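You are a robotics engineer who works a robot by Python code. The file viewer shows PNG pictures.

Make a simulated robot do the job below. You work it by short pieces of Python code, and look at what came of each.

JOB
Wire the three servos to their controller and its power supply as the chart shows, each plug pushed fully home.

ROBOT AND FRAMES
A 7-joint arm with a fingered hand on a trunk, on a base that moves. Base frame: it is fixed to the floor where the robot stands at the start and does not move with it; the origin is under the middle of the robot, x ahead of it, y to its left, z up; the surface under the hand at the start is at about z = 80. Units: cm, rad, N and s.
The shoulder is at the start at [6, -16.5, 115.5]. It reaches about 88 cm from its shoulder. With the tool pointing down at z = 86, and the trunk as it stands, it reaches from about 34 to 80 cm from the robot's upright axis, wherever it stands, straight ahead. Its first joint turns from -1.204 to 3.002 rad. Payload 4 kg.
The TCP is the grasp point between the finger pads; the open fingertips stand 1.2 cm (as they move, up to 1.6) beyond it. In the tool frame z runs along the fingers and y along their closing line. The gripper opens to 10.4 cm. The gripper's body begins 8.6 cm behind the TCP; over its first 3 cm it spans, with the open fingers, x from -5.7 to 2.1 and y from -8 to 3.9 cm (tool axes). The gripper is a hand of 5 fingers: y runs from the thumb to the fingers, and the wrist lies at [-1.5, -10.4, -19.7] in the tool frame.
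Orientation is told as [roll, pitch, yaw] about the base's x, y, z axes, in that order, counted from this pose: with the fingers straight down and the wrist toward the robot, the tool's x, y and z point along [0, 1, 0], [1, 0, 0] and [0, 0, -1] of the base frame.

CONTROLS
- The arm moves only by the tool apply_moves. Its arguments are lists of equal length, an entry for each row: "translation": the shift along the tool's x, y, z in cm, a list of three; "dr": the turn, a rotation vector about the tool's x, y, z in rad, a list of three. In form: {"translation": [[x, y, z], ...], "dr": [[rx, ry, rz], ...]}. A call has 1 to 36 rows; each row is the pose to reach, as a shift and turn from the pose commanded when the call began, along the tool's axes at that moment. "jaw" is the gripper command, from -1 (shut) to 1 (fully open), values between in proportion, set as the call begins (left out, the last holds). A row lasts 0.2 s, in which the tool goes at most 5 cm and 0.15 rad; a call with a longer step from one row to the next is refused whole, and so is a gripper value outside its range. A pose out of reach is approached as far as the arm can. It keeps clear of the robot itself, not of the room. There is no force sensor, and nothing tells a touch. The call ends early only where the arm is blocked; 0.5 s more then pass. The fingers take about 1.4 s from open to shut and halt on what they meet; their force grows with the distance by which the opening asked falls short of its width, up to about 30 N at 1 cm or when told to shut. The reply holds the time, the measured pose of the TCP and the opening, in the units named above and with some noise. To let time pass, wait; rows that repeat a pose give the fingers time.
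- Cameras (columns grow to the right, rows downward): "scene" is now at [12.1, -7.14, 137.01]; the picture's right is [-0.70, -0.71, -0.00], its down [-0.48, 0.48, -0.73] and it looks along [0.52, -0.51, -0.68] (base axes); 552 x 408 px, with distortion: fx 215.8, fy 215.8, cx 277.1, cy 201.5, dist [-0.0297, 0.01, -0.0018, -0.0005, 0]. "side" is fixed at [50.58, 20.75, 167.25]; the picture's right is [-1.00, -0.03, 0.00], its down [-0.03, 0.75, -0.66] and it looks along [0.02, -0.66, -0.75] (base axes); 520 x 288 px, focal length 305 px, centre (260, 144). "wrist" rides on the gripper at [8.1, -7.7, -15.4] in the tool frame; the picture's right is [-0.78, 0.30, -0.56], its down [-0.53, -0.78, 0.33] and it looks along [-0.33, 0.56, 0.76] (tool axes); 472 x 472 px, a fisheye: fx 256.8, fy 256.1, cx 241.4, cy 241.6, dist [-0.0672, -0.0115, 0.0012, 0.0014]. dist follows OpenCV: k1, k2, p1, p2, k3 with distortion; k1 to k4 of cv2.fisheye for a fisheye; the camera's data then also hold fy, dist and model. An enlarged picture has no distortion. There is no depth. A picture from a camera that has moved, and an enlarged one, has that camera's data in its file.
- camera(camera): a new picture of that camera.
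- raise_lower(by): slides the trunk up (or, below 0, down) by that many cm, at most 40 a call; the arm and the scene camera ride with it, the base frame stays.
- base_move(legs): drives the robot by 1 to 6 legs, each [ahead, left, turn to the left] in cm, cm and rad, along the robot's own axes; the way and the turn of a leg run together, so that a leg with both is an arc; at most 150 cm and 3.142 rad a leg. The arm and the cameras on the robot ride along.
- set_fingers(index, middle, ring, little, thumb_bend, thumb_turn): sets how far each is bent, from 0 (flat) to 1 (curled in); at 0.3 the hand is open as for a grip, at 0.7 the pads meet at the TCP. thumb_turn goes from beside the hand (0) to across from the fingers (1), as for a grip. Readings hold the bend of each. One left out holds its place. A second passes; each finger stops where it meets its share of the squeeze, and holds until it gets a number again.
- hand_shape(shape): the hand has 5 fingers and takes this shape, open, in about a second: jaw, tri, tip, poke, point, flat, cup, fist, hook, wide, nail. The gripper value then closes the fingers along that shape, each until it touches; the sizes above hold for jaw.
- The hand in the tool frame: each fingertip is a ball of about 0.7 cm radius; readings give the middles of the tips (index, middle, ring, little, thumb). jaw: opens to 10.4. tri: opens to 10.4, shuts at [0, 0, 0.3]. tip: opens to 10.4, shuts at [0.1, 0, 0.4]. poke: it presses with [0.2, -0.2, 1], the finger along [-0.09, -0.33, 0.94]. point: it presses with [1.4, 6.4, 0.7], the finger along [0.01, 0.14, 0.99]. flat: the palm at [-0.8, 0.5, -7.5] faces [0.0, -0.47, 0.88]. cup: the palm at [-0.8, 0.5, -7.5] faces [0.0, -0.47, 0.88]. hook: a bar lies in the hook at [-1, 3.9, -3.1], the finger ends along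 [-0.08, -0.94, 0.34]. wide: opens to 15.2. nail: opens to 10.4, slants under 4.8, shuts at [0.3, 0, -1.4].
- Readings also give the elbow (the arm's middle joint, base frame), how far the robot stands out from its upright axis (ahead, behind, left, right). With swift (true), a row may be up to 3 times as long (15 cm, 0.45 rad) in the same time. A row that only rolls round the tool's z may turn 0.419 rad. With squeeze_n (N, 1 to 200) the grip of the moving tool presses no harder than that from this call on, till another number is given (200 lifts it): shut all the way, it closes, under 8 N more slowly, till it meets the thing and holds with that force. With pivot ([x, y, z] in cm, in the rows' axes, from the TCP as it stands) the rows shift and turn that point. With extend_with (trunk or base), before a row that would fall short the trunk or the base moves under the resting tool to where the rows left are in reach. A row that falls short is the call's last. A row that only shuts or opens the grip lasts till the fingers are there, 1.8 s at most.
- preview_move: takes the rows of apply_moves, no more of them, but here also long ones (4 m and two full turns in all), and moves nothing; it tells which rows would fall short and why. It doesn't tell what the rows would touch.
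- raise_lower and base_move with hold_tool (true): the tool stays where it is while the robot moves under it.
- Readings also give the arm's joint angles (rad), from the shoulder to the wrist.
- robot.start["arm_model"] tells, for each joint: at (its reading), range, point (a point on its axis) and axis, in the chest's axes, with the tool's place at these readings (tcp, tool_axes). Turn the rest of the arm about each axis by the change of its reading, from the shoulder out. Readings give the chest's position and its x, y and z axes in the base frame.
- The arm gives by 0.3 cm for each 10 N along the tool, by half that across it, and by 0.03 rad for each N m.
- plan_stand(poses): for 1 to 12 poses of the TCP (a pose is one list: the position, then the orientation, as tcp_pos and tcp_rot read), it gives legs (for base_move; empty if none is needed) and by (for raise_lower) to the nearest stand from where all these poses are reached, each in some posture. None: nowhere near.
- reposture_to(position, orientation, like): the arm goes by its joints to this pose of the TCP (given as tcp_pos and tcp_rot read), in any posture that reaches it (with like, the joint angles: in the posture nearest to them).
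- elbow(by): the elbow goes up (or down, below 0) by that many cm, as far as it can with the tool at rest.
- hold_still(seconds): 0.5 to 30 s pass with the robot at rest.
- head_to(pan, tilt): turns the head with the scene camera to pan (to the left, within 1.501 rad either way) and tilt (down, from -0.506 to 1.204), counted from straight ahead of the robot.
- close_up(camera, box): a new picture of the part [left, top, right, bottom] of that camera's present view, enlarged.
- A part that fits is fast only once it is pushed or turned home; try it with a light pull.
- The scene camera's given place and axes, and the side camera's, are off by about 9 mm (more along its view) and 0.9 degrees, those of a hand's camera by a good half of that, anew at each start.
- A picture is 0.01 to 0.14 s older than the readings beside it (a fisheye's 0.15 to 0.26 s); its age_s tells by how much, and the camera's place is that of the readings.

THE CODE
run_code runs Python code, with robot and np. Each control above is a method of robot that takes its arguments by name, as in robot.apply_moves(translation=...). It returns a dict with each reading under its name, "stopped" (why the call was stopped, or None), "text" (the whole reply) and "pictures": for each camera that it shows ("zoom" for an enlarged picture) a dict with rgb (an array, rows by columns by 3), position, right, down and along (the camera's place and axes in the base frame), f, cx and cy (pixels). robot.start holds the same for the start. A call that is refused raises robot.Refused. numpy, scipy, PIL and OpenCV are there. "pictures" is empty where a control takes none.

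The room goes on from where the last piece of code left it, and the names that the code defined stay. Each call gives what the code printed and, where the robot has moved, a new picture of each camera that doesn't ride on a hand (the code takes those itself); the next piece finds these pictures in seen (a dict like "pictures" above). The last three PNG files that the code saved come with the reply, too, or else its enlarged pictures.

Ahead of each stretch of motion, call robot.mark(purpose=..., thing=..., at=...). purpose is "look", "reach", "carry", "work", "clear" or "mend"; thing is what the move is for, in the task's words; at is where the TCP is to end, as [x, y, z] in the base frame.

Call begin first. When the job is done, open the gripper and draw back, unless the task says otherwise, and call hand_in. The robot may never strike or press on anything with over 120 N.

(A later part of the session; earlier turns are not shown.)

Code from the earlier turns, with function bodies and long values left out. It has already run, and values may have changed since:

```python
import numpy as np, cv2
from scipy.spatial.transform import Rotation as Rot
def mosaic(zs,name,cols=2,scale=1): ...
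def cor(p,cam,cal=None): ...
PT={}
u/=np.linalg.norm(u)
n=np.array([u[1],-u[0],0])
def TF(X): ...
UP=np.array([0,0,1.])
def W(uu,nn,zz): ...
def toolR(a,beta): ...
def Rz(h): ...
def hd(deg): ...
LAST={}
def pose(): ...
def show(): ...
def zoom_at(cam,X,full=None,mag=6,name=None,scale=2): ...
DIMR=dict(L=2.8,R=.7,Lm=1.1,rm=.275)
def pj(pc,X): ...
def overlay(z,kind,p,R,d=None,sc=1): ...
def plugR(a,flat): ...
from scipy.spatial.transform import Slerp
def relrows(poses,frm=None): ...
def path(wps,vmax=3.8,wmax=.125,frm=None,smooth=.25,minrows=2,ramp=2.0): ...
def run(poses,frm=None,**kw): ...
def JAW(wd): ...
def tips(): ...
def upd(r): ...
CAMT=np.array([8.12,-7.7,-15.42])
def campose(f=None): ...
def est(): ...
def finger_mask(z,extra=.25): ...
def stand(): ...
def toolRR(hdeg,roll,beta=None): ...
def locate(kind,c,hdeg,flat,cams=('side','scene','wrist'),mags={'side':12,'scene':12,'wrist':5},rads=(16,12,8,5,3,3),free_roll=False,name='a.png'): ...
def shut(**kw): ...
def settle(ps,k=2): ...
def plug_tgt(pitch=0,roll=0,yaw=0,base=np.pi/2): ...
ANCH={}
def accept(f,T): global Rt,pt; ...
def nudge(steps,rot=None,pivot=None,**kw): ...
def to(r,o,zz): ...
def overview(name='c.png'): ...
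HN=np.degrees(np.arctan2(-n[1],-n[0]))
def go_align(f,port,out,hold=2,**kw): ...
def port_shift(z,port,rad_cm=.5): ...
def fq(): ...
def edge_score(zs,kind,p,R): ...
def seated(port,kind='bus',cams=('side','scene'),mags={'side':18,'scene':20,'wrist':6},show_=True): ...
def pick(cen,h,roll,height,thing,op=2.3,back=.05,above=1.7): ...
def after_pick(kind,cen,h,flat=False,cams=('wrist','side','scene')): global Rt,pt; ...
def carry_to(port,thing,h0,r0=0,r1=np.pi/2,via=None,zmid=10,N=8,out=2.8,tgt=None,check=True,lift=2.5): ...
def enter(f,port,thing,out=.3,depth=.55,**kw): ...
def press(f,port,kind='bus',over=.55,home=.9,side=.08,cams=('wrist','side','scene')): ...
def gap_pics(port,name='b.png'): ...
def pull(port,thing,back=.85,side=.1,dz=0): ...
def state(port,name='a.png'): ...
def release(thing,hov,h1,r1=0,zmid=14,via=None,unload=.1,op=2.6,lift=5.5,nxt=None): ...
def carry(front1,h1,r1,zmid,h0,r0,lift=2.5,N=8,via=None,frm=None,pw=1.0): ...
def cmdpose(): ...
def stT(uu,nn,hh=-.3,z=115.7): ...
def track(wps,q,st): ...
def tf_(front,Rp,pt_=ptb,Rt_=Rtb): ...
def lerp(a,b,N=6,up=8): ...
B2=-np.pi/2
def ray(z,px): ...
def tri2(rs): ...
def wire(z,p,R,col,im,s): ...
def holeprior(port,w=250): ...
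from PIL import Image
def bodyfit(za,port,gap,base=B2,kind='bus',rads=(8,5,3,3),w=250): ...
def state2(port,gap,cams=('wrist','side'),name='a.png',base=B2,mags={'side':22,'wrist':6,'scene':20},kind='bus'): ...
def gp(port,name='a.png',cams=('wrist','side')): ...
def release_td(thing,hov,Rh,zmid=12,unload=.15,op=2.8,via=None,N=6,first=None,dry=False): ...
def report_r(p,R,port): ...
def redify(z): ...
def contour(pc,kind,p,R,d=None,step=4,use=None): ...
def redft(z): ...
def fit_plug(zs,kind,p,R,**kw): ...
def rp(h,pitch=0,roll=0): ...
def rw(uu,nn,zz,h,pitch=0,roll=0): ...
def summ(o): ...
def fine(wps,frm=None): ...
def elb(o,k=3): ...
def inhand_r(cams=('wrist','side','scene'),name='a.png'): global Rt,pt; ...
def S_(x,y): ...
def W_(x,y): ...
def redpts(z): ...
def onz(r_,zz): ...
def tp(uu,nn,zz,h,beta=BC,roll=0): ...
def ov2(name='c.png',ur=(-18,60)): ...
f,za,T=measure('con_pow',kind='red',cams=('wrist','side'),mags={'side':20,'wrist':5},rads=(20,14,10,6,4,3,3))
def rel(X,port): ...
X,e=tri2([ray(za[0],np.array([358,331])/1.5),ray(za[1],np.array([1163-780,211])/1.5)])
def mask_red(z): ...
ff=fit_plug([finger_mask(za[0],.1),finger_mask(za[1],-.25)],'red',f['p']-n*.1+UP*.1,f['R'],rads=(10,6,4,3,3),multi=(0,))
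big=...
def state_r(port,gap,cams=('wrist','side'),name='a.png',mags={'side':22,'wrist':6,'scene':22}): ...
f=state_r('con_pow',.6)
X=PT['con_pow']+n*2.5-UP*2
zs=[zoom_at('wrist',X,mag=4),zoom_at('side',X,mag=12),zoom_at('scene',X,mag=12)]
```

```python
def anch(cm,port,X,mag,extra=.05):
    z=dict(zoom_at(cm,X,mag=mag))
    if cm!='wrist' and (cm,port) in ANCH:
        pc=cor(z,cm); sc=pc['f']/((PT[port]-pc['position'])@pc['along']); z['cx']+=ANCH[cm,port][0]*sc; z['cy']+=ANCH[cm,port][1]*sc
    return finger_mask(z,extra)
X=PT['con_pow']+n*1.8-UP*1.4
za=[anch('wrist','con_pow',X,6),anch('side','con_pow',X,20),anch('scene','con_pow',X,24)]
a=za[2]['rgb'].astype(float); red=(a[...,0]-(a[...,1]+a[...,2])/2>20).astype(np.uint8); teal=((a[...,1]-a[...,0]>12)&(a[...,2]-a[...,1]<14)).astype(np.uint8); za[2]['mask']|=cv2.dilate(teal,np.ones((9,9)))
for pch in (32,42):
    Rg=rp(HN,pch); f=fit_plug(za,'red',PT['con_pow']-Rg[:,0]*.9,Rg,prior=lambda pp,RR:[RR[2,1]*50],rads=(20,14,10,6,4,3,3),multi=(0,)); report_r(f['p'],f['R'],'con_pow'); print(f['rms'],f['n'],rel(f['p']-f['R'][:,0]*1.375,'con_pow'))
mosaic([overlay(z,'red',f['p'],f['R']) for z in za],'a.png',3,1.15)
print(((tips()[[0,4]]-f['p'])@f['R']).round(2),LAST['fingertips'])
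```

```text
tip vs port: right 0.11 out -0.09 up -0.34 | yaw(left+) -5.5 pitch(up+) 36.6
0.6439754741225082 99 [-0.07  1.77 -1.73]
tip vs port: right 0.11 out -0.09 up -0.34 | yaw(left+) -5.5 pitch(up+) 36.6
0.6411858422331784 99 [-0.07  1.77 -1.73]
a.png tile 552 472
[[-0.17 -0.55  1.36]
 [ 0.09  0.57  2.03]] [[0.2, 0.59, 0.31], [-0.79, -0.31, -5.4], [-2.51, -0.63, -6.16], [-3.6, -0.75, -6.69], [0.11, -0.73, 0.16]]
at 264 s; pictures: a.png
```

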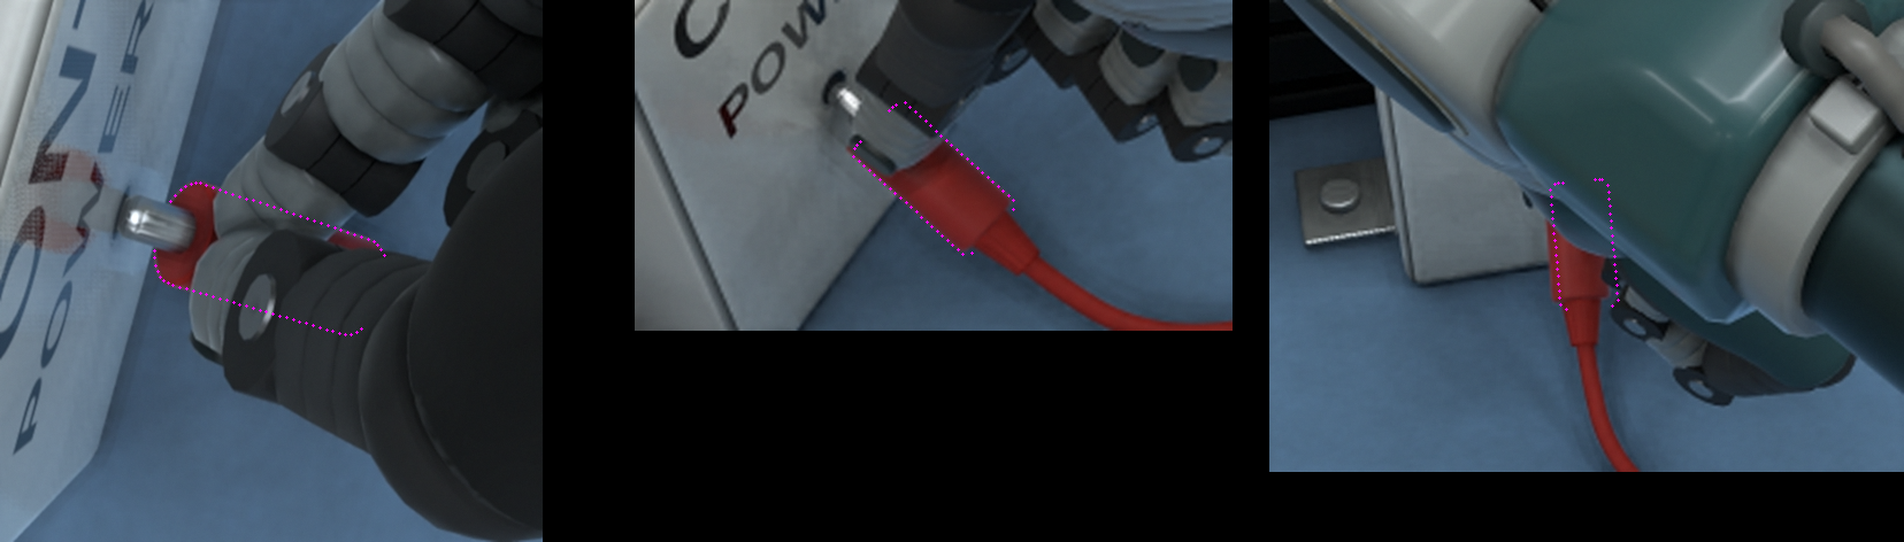

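```python
ax=f['R'][:,0]; cen=f['p']-ax*1.375
KN=np.array([[.5,3.5,-4.1],[-1,3.3,-4.0],[-2.7,3.0,-4.6],[-4.2,2.6,-5.5],[-.85,.1,-3.1],[-2.6,-.2,-3.9],[-3.9,-.3,-4.7],[-4.3,2,-9.5],[-4.6,-2,-12]])
def gr(ax,c,beta,roll):
    R=Rot.from_rotvec(ax*np.radians(roll)).as_matrix()@toolR(ax,np.radians(beta)); return c-R@np.array([.12,-.1,.35]),R
for b_,r_ in ((20,0),(25,0),(25,15),(20,20),(28,10)):
    G=gr(ax,cen-ax*.15,b_,r_); Ks=[TF(x) for x in KN@G[1].T+G[0]]
    o=track(fine([G]),np.array(LAST['joint angles']),stand())
    print(b_,r_,'heights',[round(k[2],1) for k in Ks],summ(o),o[-1][2].round(0),'wrist',TF(G[0]+G[1]@np.array([-1.5,-10.4,-19.7])).round(0),'cam',TF(G[0]+G[1]@CAMT).round(0))
print([k.round(1).tolist() for k in Ks])
```

```text
20 0 heights [np.float64(5.5), np.float64(4.2), np.float64(3.1), np.float64(2.4), np.float64(3.8), np.float64(2.8), np.float64(2.2), np.float64(4.5), np.float64(5.6)] err 0.000 margin [1.88, 0.56, 1.51, 1.04, 2.46, 0.42, 0.05] minelbow 19 last [0.72, 0.16, -1.05, 1.07, -0.4, -1.59, 2.95] [28. 40. 19.] wrist [ 5. 18. 12.] cam [ 9. 10. 18.]
25 0 heights [np.float64(5.2), np.float64(3.8), np.float64(2.6), np.float64(1.7), np.float64(3.5), np.float64(2.4), np.float64(1.6), np.float64(3.5), np.float64(4.5)] err 0.000 margin [1.78, 0.51, 1.54, 1.02, 2.22, 0.45, 0.05] minelbow 17 last [0.62, 0.1, -0.89, 1.05, -0.64, -1.51, 2.95] [26. 43. 17.] wrist [ 5. 19. 11.] cam [ 9. 11. 17.]
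25 15 heights [np.float64(4.3), np.float64(3.0), np.float64(1.9), np.float64(1.1), np.float64(3.4), np.float64(2.3), np.float64(1.6), np.float64(2.9), np.float64(4.6)] err 0.000 margin [1.7, 0.65, 1.65, 1.16, 2.36, 0.49, 0.05] minelbow 16 last [0.55, 0.25, -0.85, 1.28, -0.5, -1.33, 2.95] [31. 45. 16.] wrist [10. 21. 13.] cam [14. 12. 18.]
20 20 heights [np.float64(4.3), np.float64(3.1), np.float64(2.1), np.float64(1.4), np.float64(3.6), np.float64(2.7), np.float64(2.1), np.float64(3.5), np.float64(5.6)] err 0.000 margin [1.75, 0.72, 1.66, 1.14, 2.57, 0.49, 0.09] minelbow 17 last [0.59, 0.34, -0.91, 1.35, -0.3, -1.31, 2.91] [34. 44. 17.] wrist [12. 21. 14.] cam [15. 11. 19.]
28 10 heights [np.float64(4.4), np.float64(3.1), np.float64(1.9), np.float64(0.9), np.float64(3.3), np.float64(2.1), np.float64(1.3), np.float64(2.6), np.float64(3.9)] err 0.000 margin [1.66, 0.55, 1.64, 1.16, 2.17, 0.48, 0.05] minelbow 15 last [0.51, 0.15, -0.76, 1.2, -0.69, -1.34, 2.95] [28. 46. 15.] wrist [ 8. 21. 11.] cam [12. 13. 18.]
[[21.2, 5.7, 4.4], [20.8, 6.3, 3.1], [20.4, 7.5, 1.9], [19.9, 9.0, 0.9], [17.6, 5.4, 3.3], [17.2, 6.9, 2.1], [17.0, 8.2, 1.3], [19.5, 12.7, 2.6], [15.7, 15.1, 3.9]]
at 264 s; pictures: none, as the robot has not moved
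```

```python
G=gr(ax,cen-ax*.1,20,8); up_=np.cross(ax,np.cross(UP,ax)); up_/=np.linalg.norm(up_)
frm=est(); Rm=Slerp([0,1],Rot.from_matrix([frm[1],G[1]]))
robot.mark(purpose='mend',thing='red plug at CONTROLLER POWER',at=[float(v) for v in G[0]])
a1=(frm[0]+UP*.6+n*.5,Rm(.3).as_matrix())
run(path([a1],frm=frm,wmax=.1,vmax=1),frm=frm)
ps=path([(G[0]+up_*2.0,G[1]),G],frm=a1,vmax=.7,wmax=.1,smooth=.15); r=robot.preview_move(**relrows(ps,a1)); print(len(ps),r['text'][:40]); assert 'every row is in reach' in r['text']
run(settle(ps),frm=a1,jaw=JAW(2.4)); print('elbow',TF(LAST['elbow']))
X=PT['con_pow']+n*1.8-UP*1.4
za=[anch('wrist','con_pow',X,5),anch('side','con_pow',X,18),anch('scene','con_pow',X,20)]
mosaic(za,'a.png',3,1.15)
```

```text
reading vs camera pose [-0.13  -0.211  0.006] [-0.136  0.028  0.064]
err [-0.002 -0.004  0.117] [ 0.401 -0.114  0.256]
t 265.6 tcp [ 78.81 -34.52  85.79] TF [17.573  2.484  5.798] rpy [0.666, 0.387, -1.976] w 0.0 q [0.73, 0.333, -0.808, 1.375, 0.101, -1.553, 2.639]
10 every row is in reach
fingertips at the 
err [0.121 0.106 0.051] [0.217 0.057 0.302]
t 268.1 tcp [ 79.24 -34.39  82.9 ] TF [17.29   2.136  2.908] rpy [0.991, 0.115, -1.966] w 2.5 q [0.597, 0.192, -0.845, 1.227, -0.492, -1.459, 2.838]
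elbow [29.406 43.358 16.548]
a.png tile 552 472
at 268 s; pictures: scene, side, a.png
```

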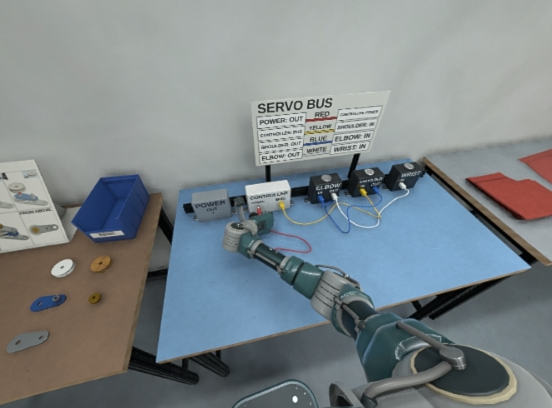

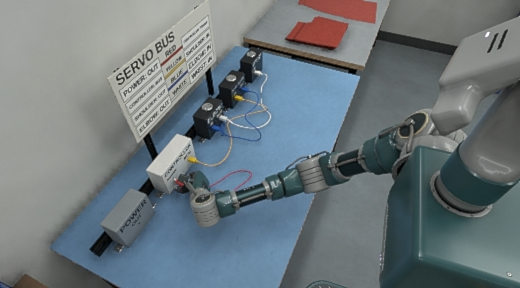

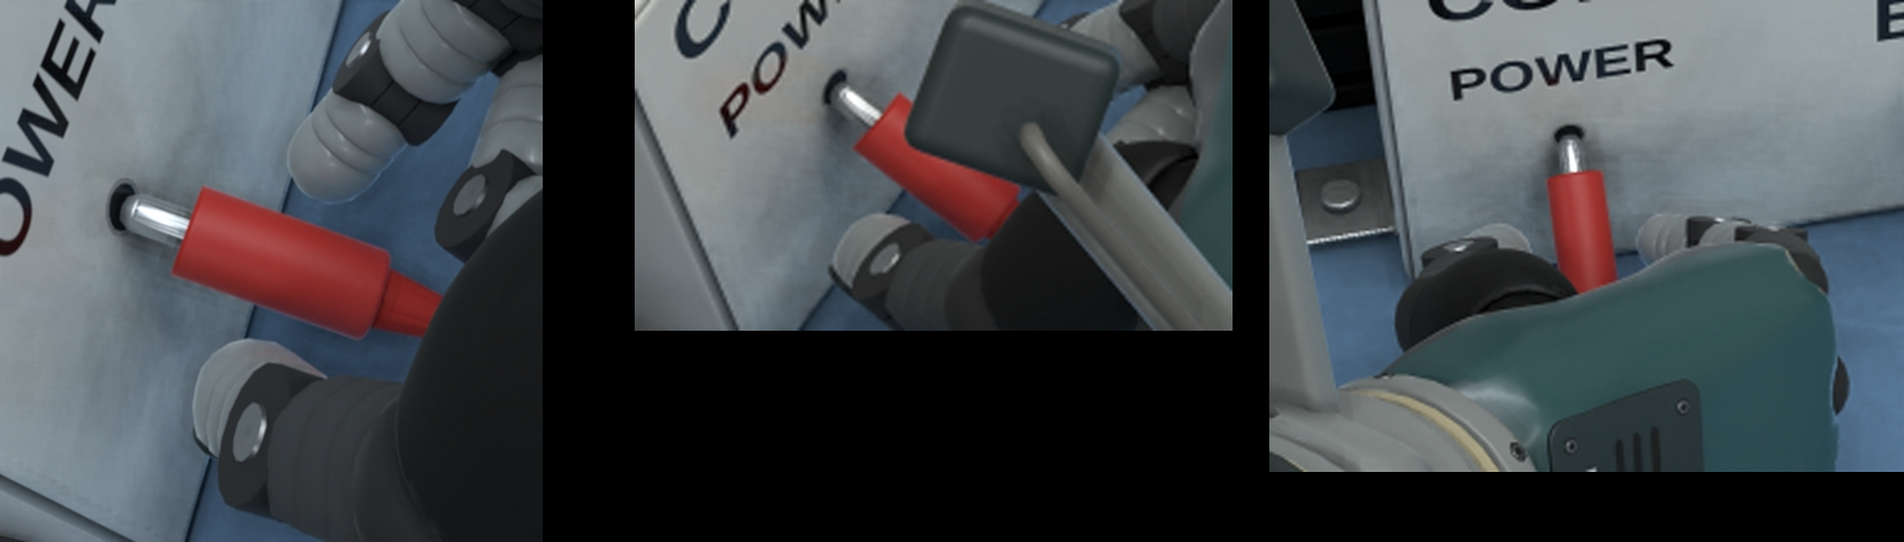

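```python
DIMR.update(L=2.76,R=.64)
p,R=campose(); FT=np.array(LAST['fingertips'])[[0,4]]
def intool(f,p,R):
    a=R.T@f['R'][:,0]; c=R.T@(f['p']-p); y=np.array([0,1.,0]); y=y-a*(y@a); y/=np.linalg.norm(y); v=np.cross(y,a)*np.sign(-np.cross(y,a)[2])
    return (np.array(LAST['fingertips'])[[0,4]]-c)@np.stack([a,y,v],1),c,a
z=finger_mask(zoom_at('wrist',X,mag=6.5),.05)
fw=fit_plug([z],'red',f['p'],f['R'],prior=lambda pp,RR:[RR[2,1]*50],rads=(20,14,10,6,4,3,3),multi=(0,)); report_r(fw['p'],fw['R'],'con_pow'); print(fw['rms'],fw['n'],fw['sd'],intool(fw,p,R))
za=[]
for cm,m in (('wrist',6),('side',20),('scene',22)):
    z=dict(zoom_at(cm,X,mag=m)); sh,s,sc=port_shift(z,'con_pow',.3 if cm=='wrist' else .15); print(cm,sh/sc,s); z['cx']+=sh[0]; z['cy']+=sh[1]
    if cm=='wrist': shw=sh/sc
    a=z['rgb'].astype(float); z=finger_mask(z,.05); dark=((a[...,1]-a[...,0]>4)&(a[...,2]-a[...,1]<12)&(a.mean(2)<105)).astype(np.uint8)
    if cm!='wrist': z['mask']|=cv2.dilate(cv2.erode(dark,np.ones((7,7))),np.ones((15,15)))
    za.append(z)
f3=fit_plug(za,'red',f['p'],f['R'],prior=lambda pp,RR:[RR[2,1]*50],rads=(14,10,6,4,3,3),multi=(0,)); report_r(f3['p'],f3['R'],'con_pow'); print(f3['rms'],f3['n'],intool(f3,p,R),intool(f3,*pose())[0])
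mosaic([overlay(z,'red',f3['p'],f3['R']) for z in za],'a.png',3,1.15)
```

```text
tip vs port: right 0.04 out -0.12 up -0.23 | yaw(left+) -2.3 pitch(up+) 34.6
0.24582292358809155 129 [0.011 0.015 0.026 0.017 0.018 0.016] (array([[-1.77 ,  1.972, -0.258],
       [-1.491, -1.949, -0.177]]), array([ 1.581, -0.113,  0.778]), array([ 0.925, -0.041,  0.377]))
wrist [0.065 0.064] 0.6644361019134521
side [ 0.014 -0.016] 0.7010826468467712
scene [-0.036 -0.02 ] 0.6224820017814636
tip vs port: right 0.01 out -0.08 up -0.02 | yaw(left+) -1.9 pitch(up+) 35.4
0.5382611654441395 159 (array([[-1.874,  1.997, -0.412],
       [-1.567, -1.923, -0.333]]), array([ 1.724, -0.154,  0.645]), array([ 0.93 , -0.048,  0.364])) [[-1.831  1.884 -0.435]
 [-1.534 -2.037 -0.356]]
a.png tile 552 472
at 268 s; pictures: a.png
```

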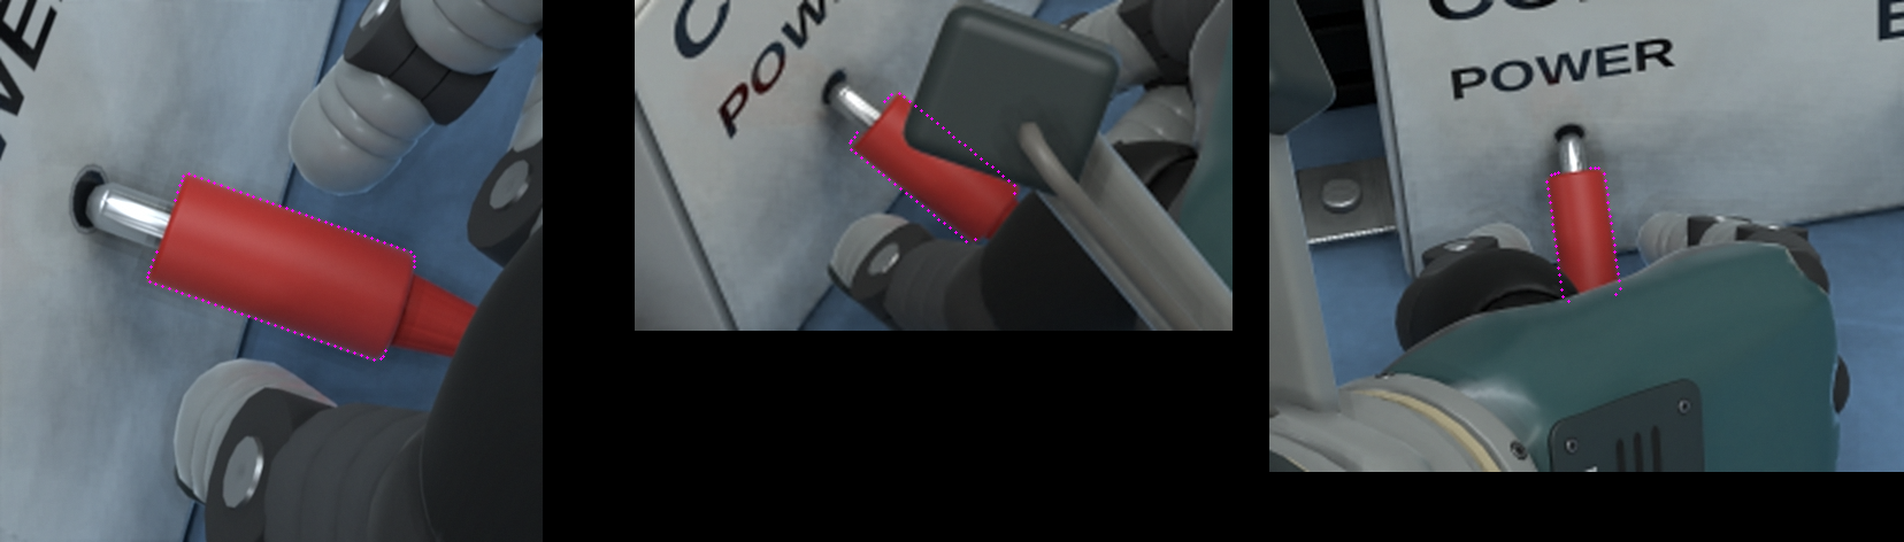

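```python
Xi,e1=tri2([ray(za[0],np.array([338,143])/1.15),ray(za[2],np.array([1664-1269,239])/1.15)])
Xt,e2=tri2([ray(za[0],np.array([233,418])/1.15),ray(za[1],np.array([878-635,256])/1.15)])
a=f3['R'][:,0]; y=R[:,1]-a*(R[:,1]@a); y/=np.linalg.norm(y); v=np.cross(y,a); v*=np.sign(v[2])
print((np.array([Xi,Xt])-f3['p'])@np.stack([a,y,v],1),e1[0],e2[0])
ims=[]
for z in za:
    im=np.ascontiguousarray(z['rgb']).copy(); pc=cor(z,z['cam'])
    for X_,r_ in zip(FT@R.T+p,(.68,.75)):
        q=pj(pc,X_[None])[0]; sc=pc['f']/((X_-pc['position'])@pc['along']); cv2.circle(im,tuple(q.round().astype(int)),int(r_*sc),(0,255,0),1)
    ims.append(im)
mosaic(ims,'b.png',3,1.15)
```

```text
[[-1.649  1.851 -0.247]
 [-1.564 -1.507 -0.977]] 0.026775345671445794 0.11038013603311417
b.png tile 552 472
at 268 s; pictures: b.png
```

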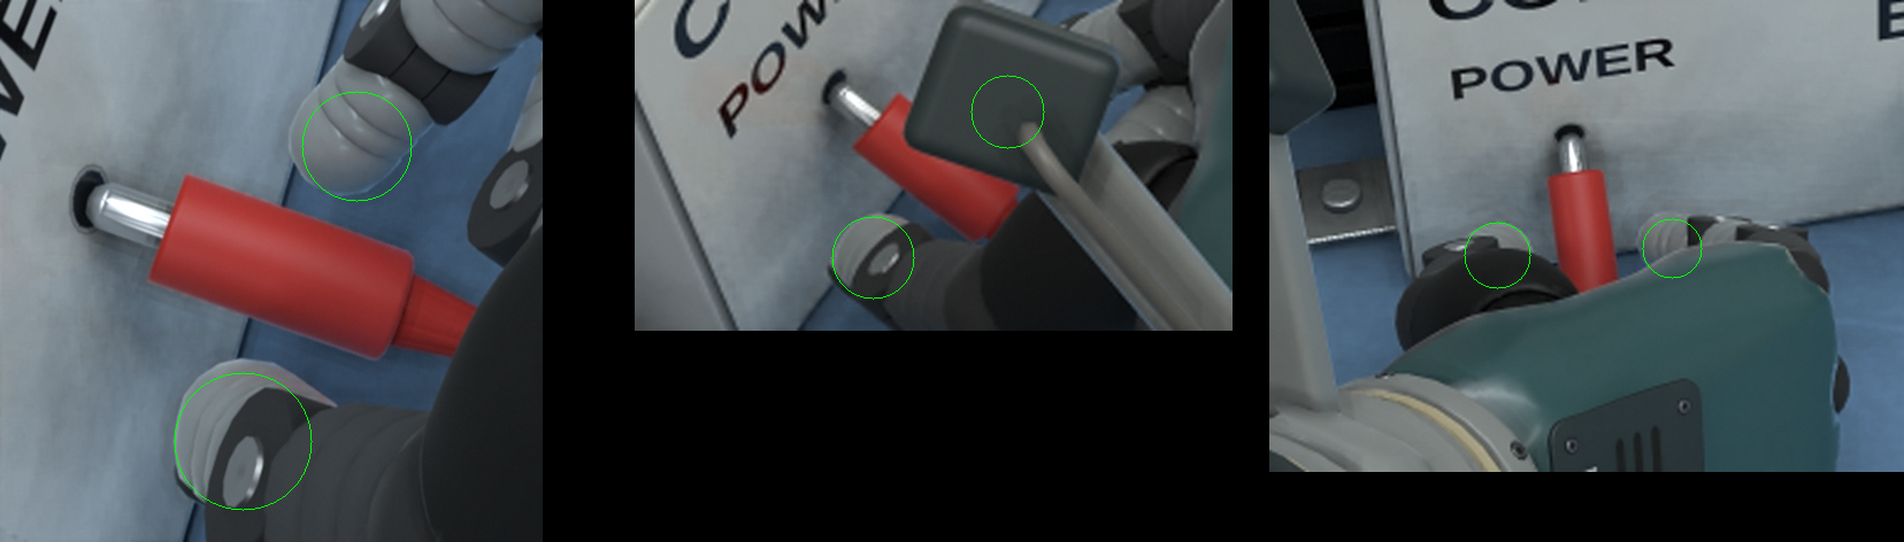

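```python
s=v*.28+a*.05
nudge([s*.7,s,s]); shut(squeeze_n=15)
def look_r(f0,port,name='a.png',cams=(('wrist',6),('side',20),('scene',22)),X=None):
    X=(f0['p']+PT[port])/2+n*.8 if X is None else X; p,R=campose(); za=[]
    z=finger_mask(zoom_at('wrist',X,mag=6.5),.05)
    fw=fit_plug([z],'red',f0['p'],f0['R'],prior=lambda pp,RR:[RR[2,1]*50]+list((pp-f0['p'])*2),rads=(20,14,10,6,4,3,3),multi=(0,)); it=intool(fw,p,R); print('wrist only: tips',it[0].round(2).tolist(),'pt',it[1],'axis',it[2],round(fw['rms'],2),fw['n'])
    for cm,m in cams:
        z=dict(zoom_at(cm,X,mag=m)); sh,s,sc=port_shift(z,port,.35 if cm=='wrist' else .15); print('  ',cm,np.round(sh/sc,2),round(s,2),end='')
        if s>.35: ANCH[cm,port]=sh/sc
        else: sh=ANCH.get((cm,port),np.zeros(2))*sc*(cm!='wrist')
        z['cx']+=sh[0]; z['cy']+=sh[1]; z=finger_mask(z,.05); za.append(z)
    print()
    f3=fit_plug(za,'red',fw['p'],fw['R'],prior=lambda pp,RR:[RR[2,1]*50],rads=(14,10,6,4,3,3),multi=(0,)); report_r(f3['p'],f3['R'],port); print('  gap',round((f3['p']-PT[port])@n,2),round(f3['rms'],2),f3['n'],'tips',intool(f3,p,R)[0].round(2).tolist())
    mosaic([overlay(z,'red',f3['p'],f3['R']) for z in za],name,len(za),1.15 if len(za)>2 else 1.5); return f3,(p,R)
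f,T=look_r(f3,'con_pow')
```

```text
err [-0.177  0.029  0.054] [0.097 0.083 0.013]
t 268.8 tcp [ 78.94 -34.34  83.21] TF [17.358  2.432  3.218] rpy [0.989, 0.116, -1.966] w 2.5 q [0.592, 0.195, -0.843, 1.244, -0.492, -1.468, 2.833]
t 270.5 tcp [ 78.94 -34.37  83.2 ] TF [17.385  2.421  3.208] rpy [0.989, 0.116, -1.968] w 0.0 q [0.593, 0.195, -0.843, 1.243, -0.492, -1.468, 2.833]
[[0.2, 0.27, 0.38], [-0.79, -0.44, -4.92], [-2.44, -0.68, -5.7], [-3.6, -0.69, -6.23], [-0.02, -0.67, 0.36]] [0.7, 0.94, 0.96, 0.97, 0.7, 1.0]
wrist only: tips [[-1.43, -0.6, -0.13], [-1.07, -1.49, -0.22]] pt [ 1.586 -0.048  1.023] axis [ 0.715 -0.568  0.409] nan 0
   wrist [-0.03  0.04] 0.91   side [ 0.02 -0.  ] 0.84   scene [-0.03 -0.01] 0.84
tip vs port: right 0.52 out -0.81 up -2.00 | yaw(left+) 20.0 pitch(up+) 17.2
  gap 0.04 0.4 18 tips [[-1.29, -1.27, 1.3], [-1.12, -2.21, 1.17]]
a.png tile 552 472
at 271 s; pictures: scene, side, a.png
```

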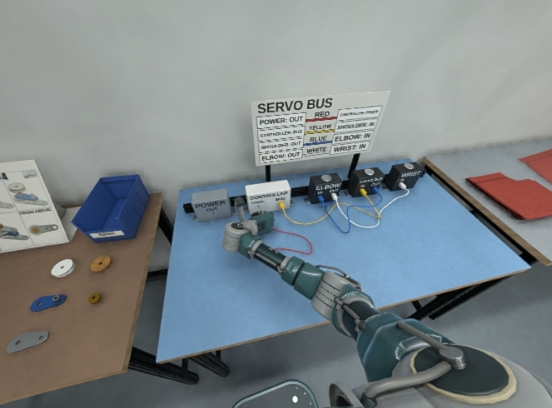

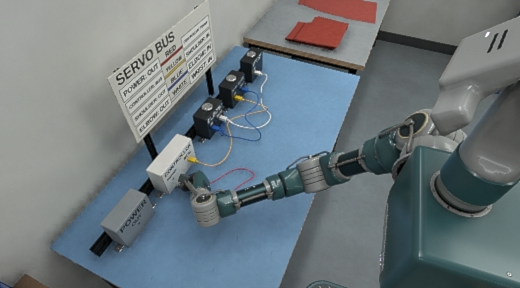

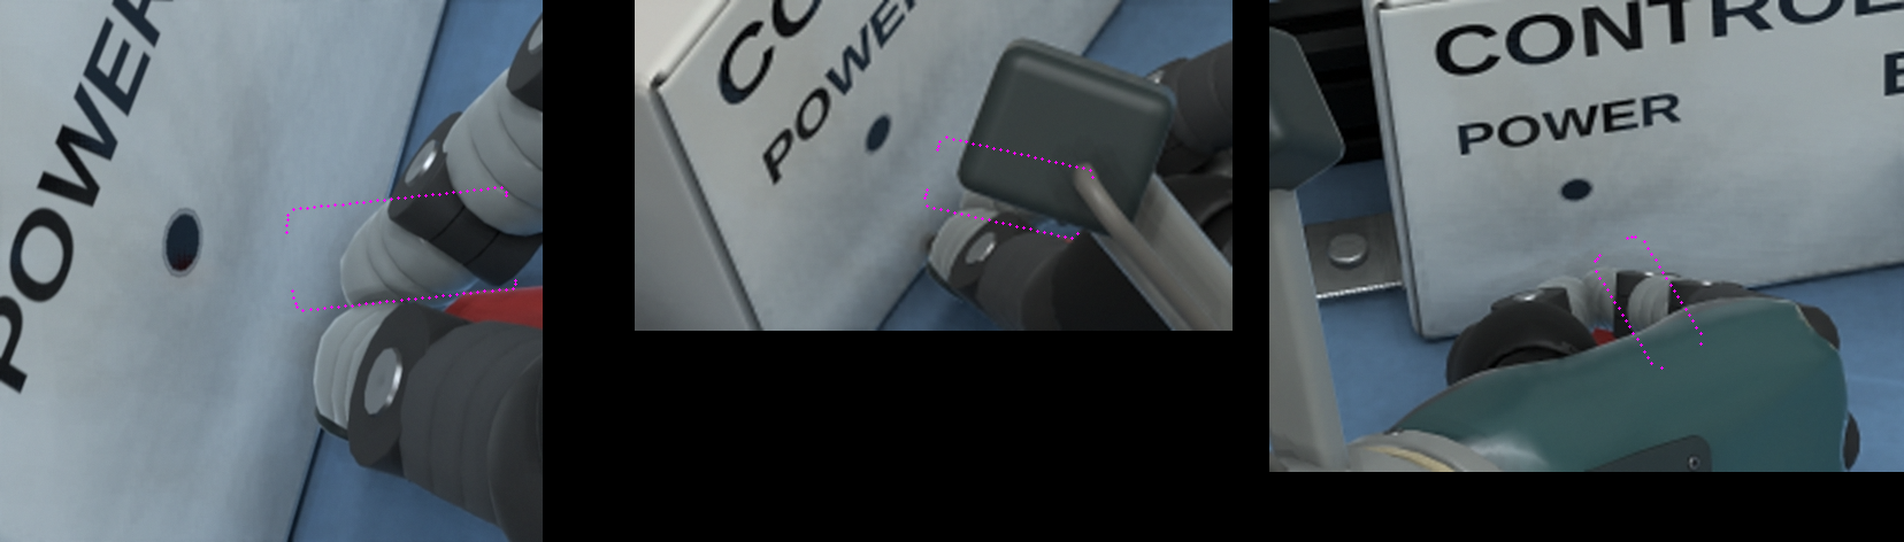

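```python
PINN=np.array([.35,-.15,-1.55])
def npose(X,h,beta=10,roll=0):
    R=toolRR(h,np.radians(roll),np.radians(beta)); return X-R@PINN,R
hv=npose(W(17.4,7.5,8.5),HN,14,0)
frm=est(); Rm=Slerp([0,1],Rot.from_matrix([frm[1],hv[1]]))
ps=path([(frm[0]+UP*2+n*1.2,Rm(.2).as_matrix()),hv],frm=frm,vmax=2.5,wmax=.12); qn=np.array(LAST['joint angles'])
o=track(ps+fine([npose(W(17.3,2.9,5),HN,10),npose(W(17.3,2.9,.85),HN,10),npose(W(17.3,5,4),HN,10,15),npose(W(17.4,3.5,4.6),HN,10,40),npose(W(17.4,1.5,4.6),HN,10,40)],hv),qn,stand()); print(summ(o)); elb(o); print([round(x[0][5],2) for x in o])
r=robot.preview_move(**relrows(ps,frm)); print(r['text'][:60])
```

```text
reading vs camera pose [0.021 0.041 0.02 ] [-0.105 -0.009  0.123]
err 0.001 margin [1.75, 0.37, 1.73, 0.71, 2.4, 0.05, 0.21] minelbow 17 last [0.8, 0.09, -0.19, 0.94, 0.22, -1.58, 1.87]
    [[29, 43, 17], [29, 42, 18], [28, 39, 20], [24, 39, 20], [22, 37, 23], [26, 39, 20], [27, 39, 21], [26, 38, 22]]
[np.float64(-1.49), np.float64(-1.56), np.float64(-1.64), np.float64(-1.71), np.float64(-1.78), np.float64(-1.85), np.float64(-1.91), np.float64(-1.96), np.float64(-1.96), np.float64(-1.92), np.float64(-1.82), np.float64(-1.71), np.float64(-1.68), np.float64(-1.71), np.float64(-1.73), np.float64(-1.72), np.float64(-1.68), np.float64(-1.65), np.float64(-1.61), np.float64(-1.58)]
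every row is in reach
fingertips at the last pose, as now be
at 271 s; pictures: scene, side
```

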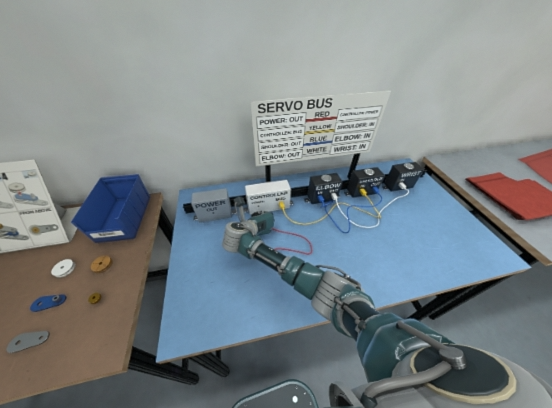

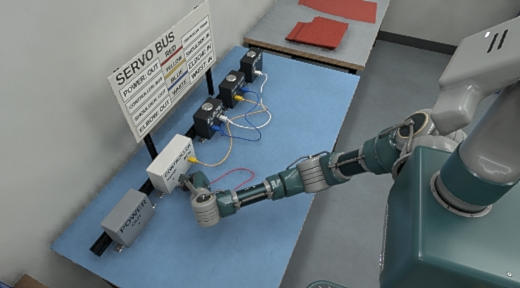

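```python
hv=npose(W(17.0,6,6.8),HN,20,0); Rm=Slerp([0,1],Rot.from_matrix([frm[1],hv[1]]))
ps=path([(frm[0]+UP*1.2+n*1.2,Rm(.25).as_matrix()),hv],frm=frm,vmax=2.5,wmax=.13)
robot.mark(purpose='mend',thing='red plug',at=[float(v) for v in hv[0]])
run(settle(ps,1),frm=frm)
r=upd(robot.hand_shape(shape='nail')); show()
X=W(17.3,3,.6)
zs=[zoom_at('wrist',X,mag=4),zoom_at('side',X,mag=12),zoom_at('scene',X,mag=12)]; mosaic(zs,'a.png',3,1.15)
```

```text
err [ 0.057 -0.077 -0.066] [ 0.042 -0.199 -0.215]
t 272.8 tcp [ 75.96 -32.95  85.15] TF [17.2    5.717  5.158] rpy [0.352, 0.002, -1.963] w 0.0 q [0.77, 0.126, -0.752, 1.185, -0.15, -1.871, 2.241]
t 273.7 tcp [ 75.96 -32.96  85.14] TF [17.209  5.713  5.148] rpy [0.352, 0.002, -1.963] w 9.59 q [0.77, 0.126, -0.752, 1.185, -0.15, -1.871, 2.241]
a.png tile 552 472
at 274 s; pictures: scene, side, a.png
```

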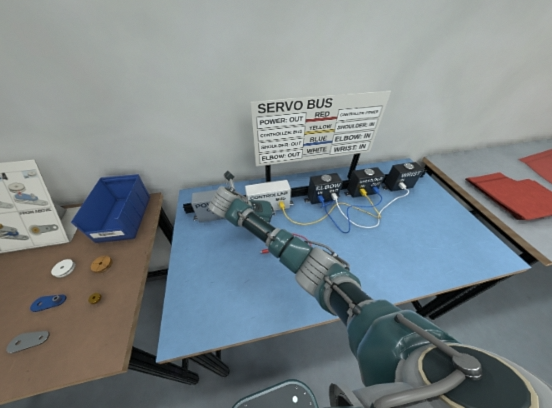

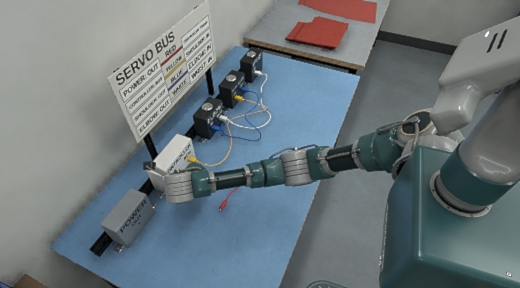

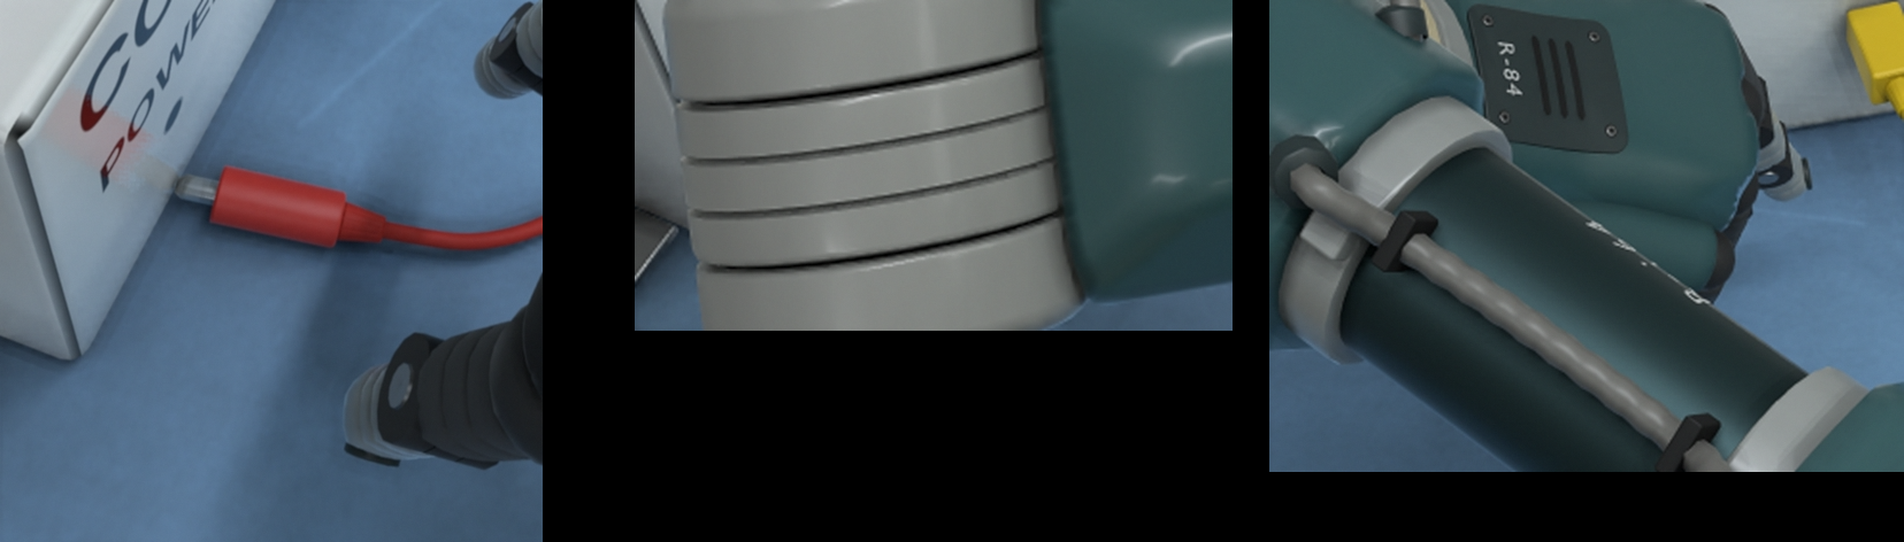

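```python
c4,h4,fw=locate('red',W(17.1,2.35,.64),-14,True,cams=('wrist',),mags={'wrist':6},rads=(30,20,16,12,8,5,3,3),name='a.png')
z=dict(zoom_at('wrist',PT['con_pow'],mag=6)); sh,s,sc=port_shift(z,'con_pow',.4); print(sh/sc,s)
G=npose(c4-hd(h4)*.1+UP*.2,h4,10,0)
KNN=np.array([[.4,2,-1.55],[.5,3.5,-1.6],[.8,5.2,-4],[1.4,3.2,-8.5],[2.4,0,-9],[2.4,-3,-12],[.3,-2,-1.7],[.2,-4.4,-1.6],[0,-5,-5.2],[-.85,.1,-3.1]])
print([TF(x).round(1).tolist() for x in KNN@G[1].T+G[0]], TF(G[0]+G[1]@CAMT))
print(LAST['fingertips'])
```

```text
centre [ 79.184 -33.538  80.632] TF [16.523  2.51   0.64 ] heading -12.0 pitch -0.0 roll 0.0 rms 0.17 42
a.png tile 472 472
[-0.068  0.144] 0.8468562364578247
[[18.6, 2.2, 0.8], [20.1, 1.8, 0.9], [21.8, 1.6, 3.3], [19.9, 2.2, 7.9], [16.6, 1.9, 8.5], [13.7, 2.9, 11.5], [14.7, 3.0, 1.0], [12.4, 3.5, 0.9], [11.9, 4.4, 4.4], [17.0, 4.0, 2.2]] [ 8.177 -1.205 15.849]
[[0.01, 5.29, 0.31], [-0.81, -0.36, -4.93], [-2.51, -0.79, -5.93], [-3.68, -0.85, -6.41], [0.07, -5.34, 0.32]]
at 276 s; pictures: a.png
```

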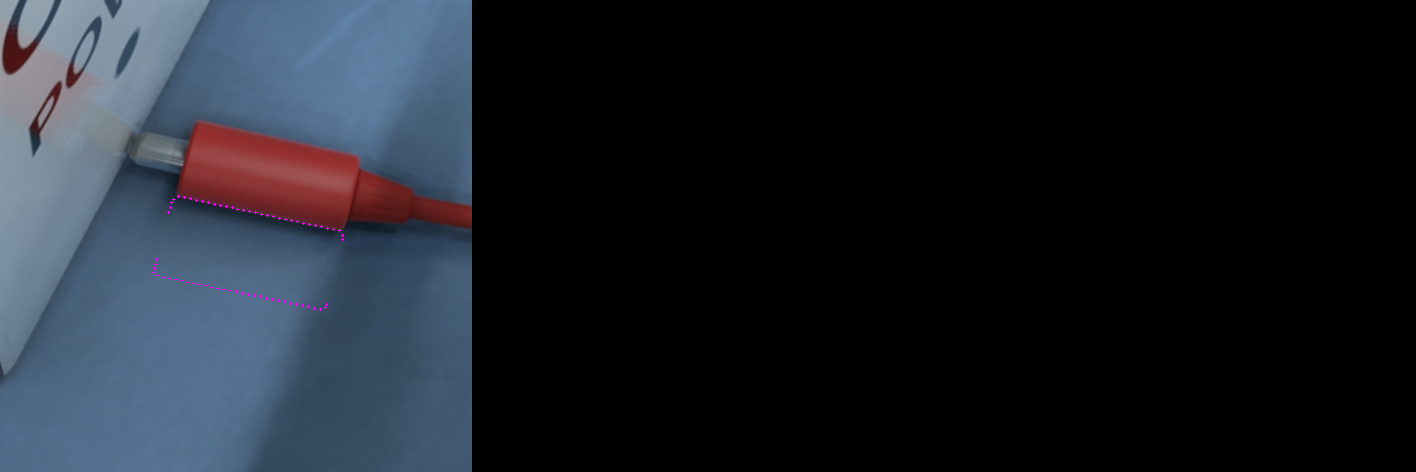

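```python
c4,h4,fw=locate('red',W(17.95,2.35,.64),-13,True,cams=('wrist',),mags={'wrist':6},rads=(20,16,12,8,5,3,3),name='a.png')
print('pin tip',TF(fw['p']+fw['R'][:,0]*.95))
G=npose(c4-hd(h4)*.15+UP*.2,h4-2,10,0)
print([TF(x).round(1).tolist() for x in KNN@G[1].T+G[0]], TF(G[0]+G[1]@CAMT))
o=track(fine([(G[0]+UP*2.5+n*.3,G[1]),G]),np.array(LAST['joint angles']),stand()); print(summ(o)); elb(o)
```

```text
centre [ 78.906 -34.878  80.627] TF [17.868  2.26   0.635] heading -12.0 pitch 0.0 roll 0.0 rms 0.2 96
a.png tile 472 472
pin tip [17.453 -0.033  0.635]
[[20.0, 2.0, 0.8], [21.5, 1.7, 0.9], [23.2, 1.6, 3.3], [21.2, 2.1, 7.9], [17.9, 1.7, 8.5], [15.0, 2.6, 11.5], [16.1, 2.7, 1.0], [13.7, 3.2, 0.9], [13.2, 4.1, 4.4], [18.4, 3.8, 2.2]] [ 9.67  -1.697 15.843]
err 0.000 margin [1.93, 0.44, 1.8, 0.7, 2.73, 0.17, 0.79] minelbow 21 last [0.89, 0.04, -0.76, 0.74, -0.06, -1.59, 2.05]
    [[26, 39, 21], [24, 37, 23], [24, 37, 23]]
at 278 s; pictures: a.png
```

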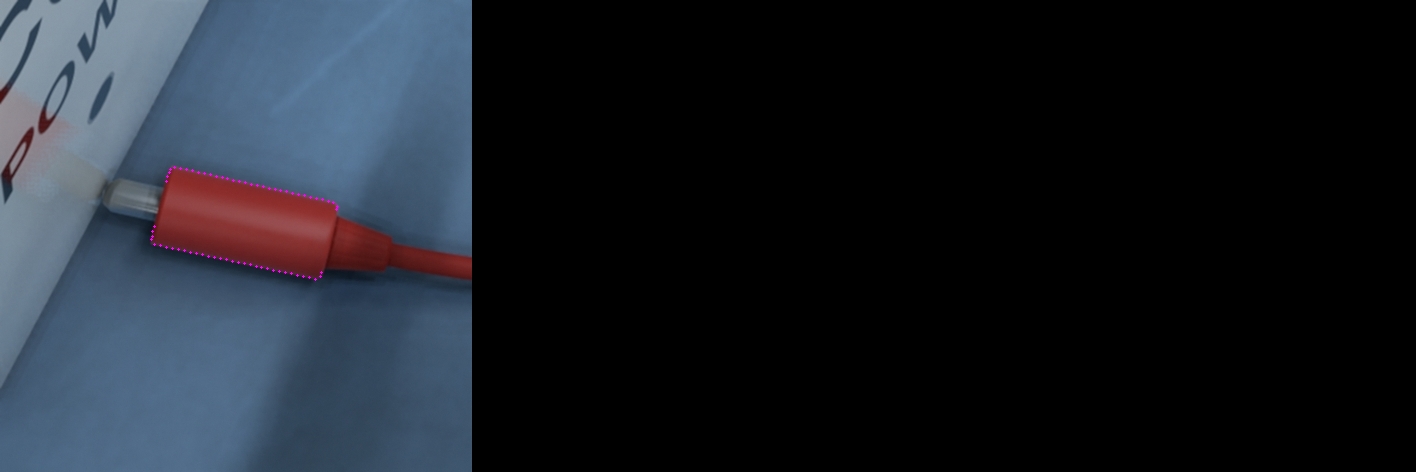

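```python
G=npose(c4-hd(h4)*.2+UP*.15,-15,10,0); frm=campose()
robot.mark(purpose='mend',thing='red plug',at=[float(v) for v in G[0]])
pre=(G[0]+UP*1.7+n*.1,G[1])
run(settle(path([pre],frm=frm,vmax=1.5,wmax=.07),1),frm=frm,jaw=JAW(3.1)); print(LAST['fingertips'],'elbow',TF(LAST['elbow']))
p,R=est(); print(((np.array(LAST['fingertips'])[[0,4]]@R.T+p-c4)@plugR(hd(h4),True)).round(2))
X=c4+UP*.8
zs=[zoom_at('wrist',X,mag=4),zoom_at('side',X,mag=12),zoom_at('scene',X,mag=12)]; mosaic(zs,'a.png',3,1.15)
```

```text
err [-0.086 -0.146  0.04 ] [-0.003  0.21  -0.081]
t 282.3 tcp [ 78.42 -35.07  80.93] TF [18.23   2.637  0.938] rpy [0.171, -0.001, -1.834] w 3.12 q [0.883, 0.061, -0.747, 0.82, -0.066, -1.672, 2.044]
[[0.24, 2.13, -1.4], [-0.85, -0.26, -4.75], [-2.45, -0.72, -5.64], [-3.72, -0.79, -6.24], [0.22, -2.31, -1.61]] elbow [24.392 36.15  22.858]
reading vs camera pose [-0.02   0.094 -0.005] [0.062 0.007 0.014]
[[-0.57 -2.37  1.72]
 [-0.39  2.07  1.92]]
a.png tile 552 472
at 282 s; pictures: scene, side, a.png
```

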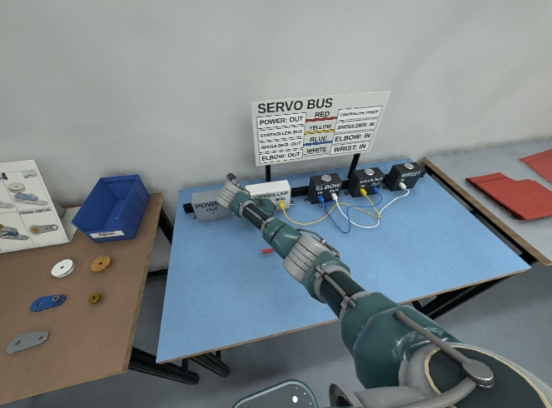

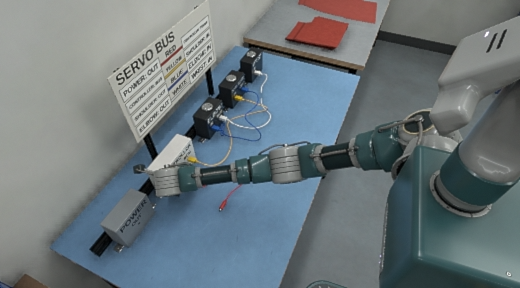

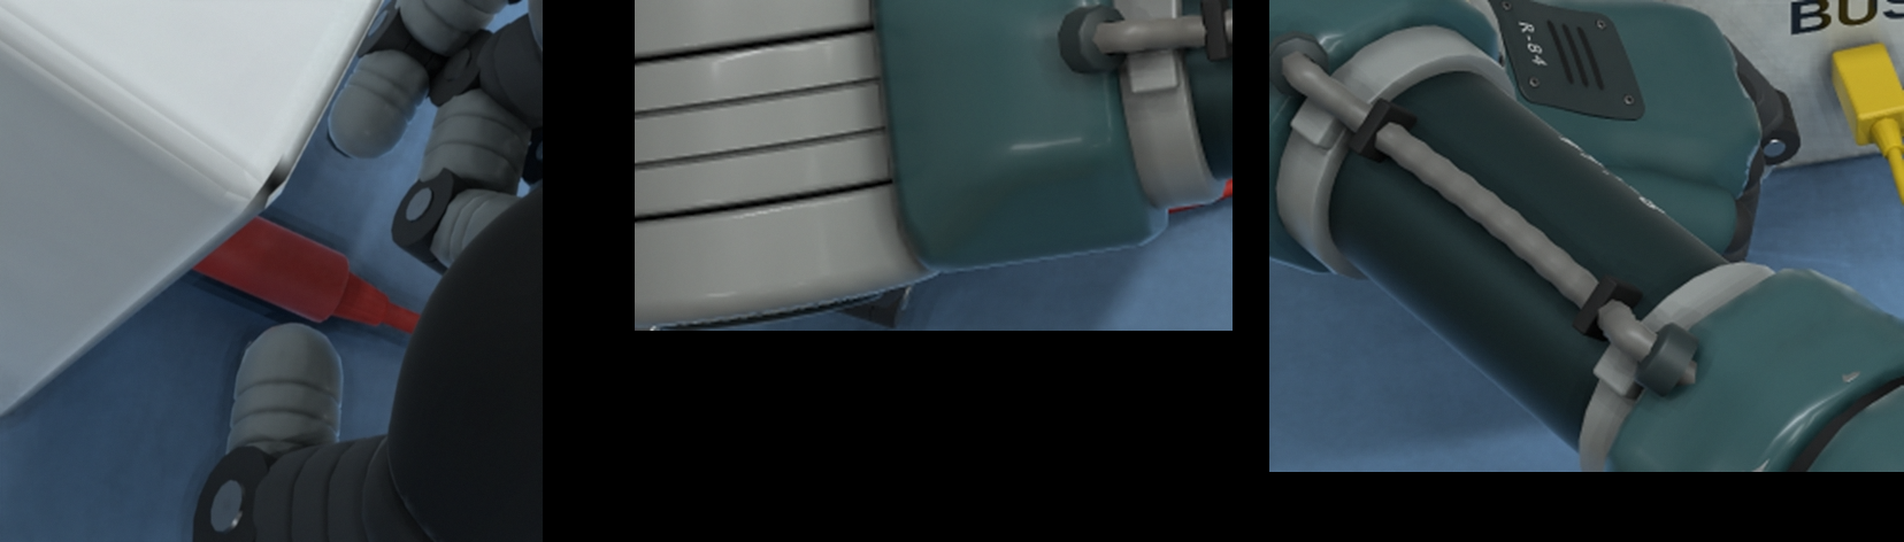

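```python
a=hd(h4); lf=np.cross(UP,a); s=a*.22+lf*.15
pv=(tips()[0]+tips()[4])/2
nudge([s*.6-UP*.6,s-UP*1.3,s-UP*1.7,s-UP*1.8,s-UP*1.8],rot=a*-.035,pivot=pv,jaw=JAW(2.6)); print(LAST['fingertips'])
p,R=est(); print(((np.array(LAST['fingertips'])[[0,4]]@R.T+p-c4)@plugR(hd(h4),True)).round(2),cmdpose()[0]-pose()[0])
z0=zoom_at('wrist',c4,mag=5)
shut(squeeze_n=6)
p,R=est(); print(((np.array(LAST['fingertips'])[[0,4]]@R.T+p-c4)@plugR(hd(h4),True)).round(2))
mosaic([z0,zoom_at('wrist',c4,mag=5)],'a.png',2,1.4)
```

```text
err [0.095 0.181 0.176] [ 0.353 -0.22   0.063]
t 283.4 tcp [ 78.75 -34.84  79.31] TF [17.892  2.419 -0.682] rpy [0.175, -0.029, -1.833] w 2.62 q [0.895, 0.021, -0.764, 0.712, -0.096, -1.609, 2.072]
[[0.28, 2.06, -1.37], [-0.86, -0.42, -4.7], [-2.47, -0.64, -5.48], [-3.6, -0.81, -6.2], [0.32, -2.0, -1.58]]
reading vs camera pose [-0.033  0.087  0.041] [-0.101 -0.019  0.014]
[[-0.26 -1.97  0.16]
 [-0.04  2.09  0.25]] [ 0.003 -0.068 -0.245]
t 284.7 tcp [ 78.85 -34.93  79.29] TF [17.938  2.292 -0.702] rpy [0.175, -0.029, -1.833] w 0.92 q [0.895, 0.019, -0.764, 0.71, -0.096, -1.607, 2.072]
[[0.42, 0.91, -1.41], [-0.89, -0.28, -4.9], [-2.39, -0.77, -5.67], [-3.61, -0.74, -6.3], [0.27, -1.41, -1.64]] [0.75, 0.94, 0.96, 0.97, 0.5, 1.0]
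reading vs camera pose [-0.052  0.108 -0.037] [-0.024 -0.011 -0.052]
[[ 0.04 -0.89  0.13]
 [-0.02  1.44  0.26]]
a.png tile 472 472
at 285 s; pictures: scene, side, a.png
```

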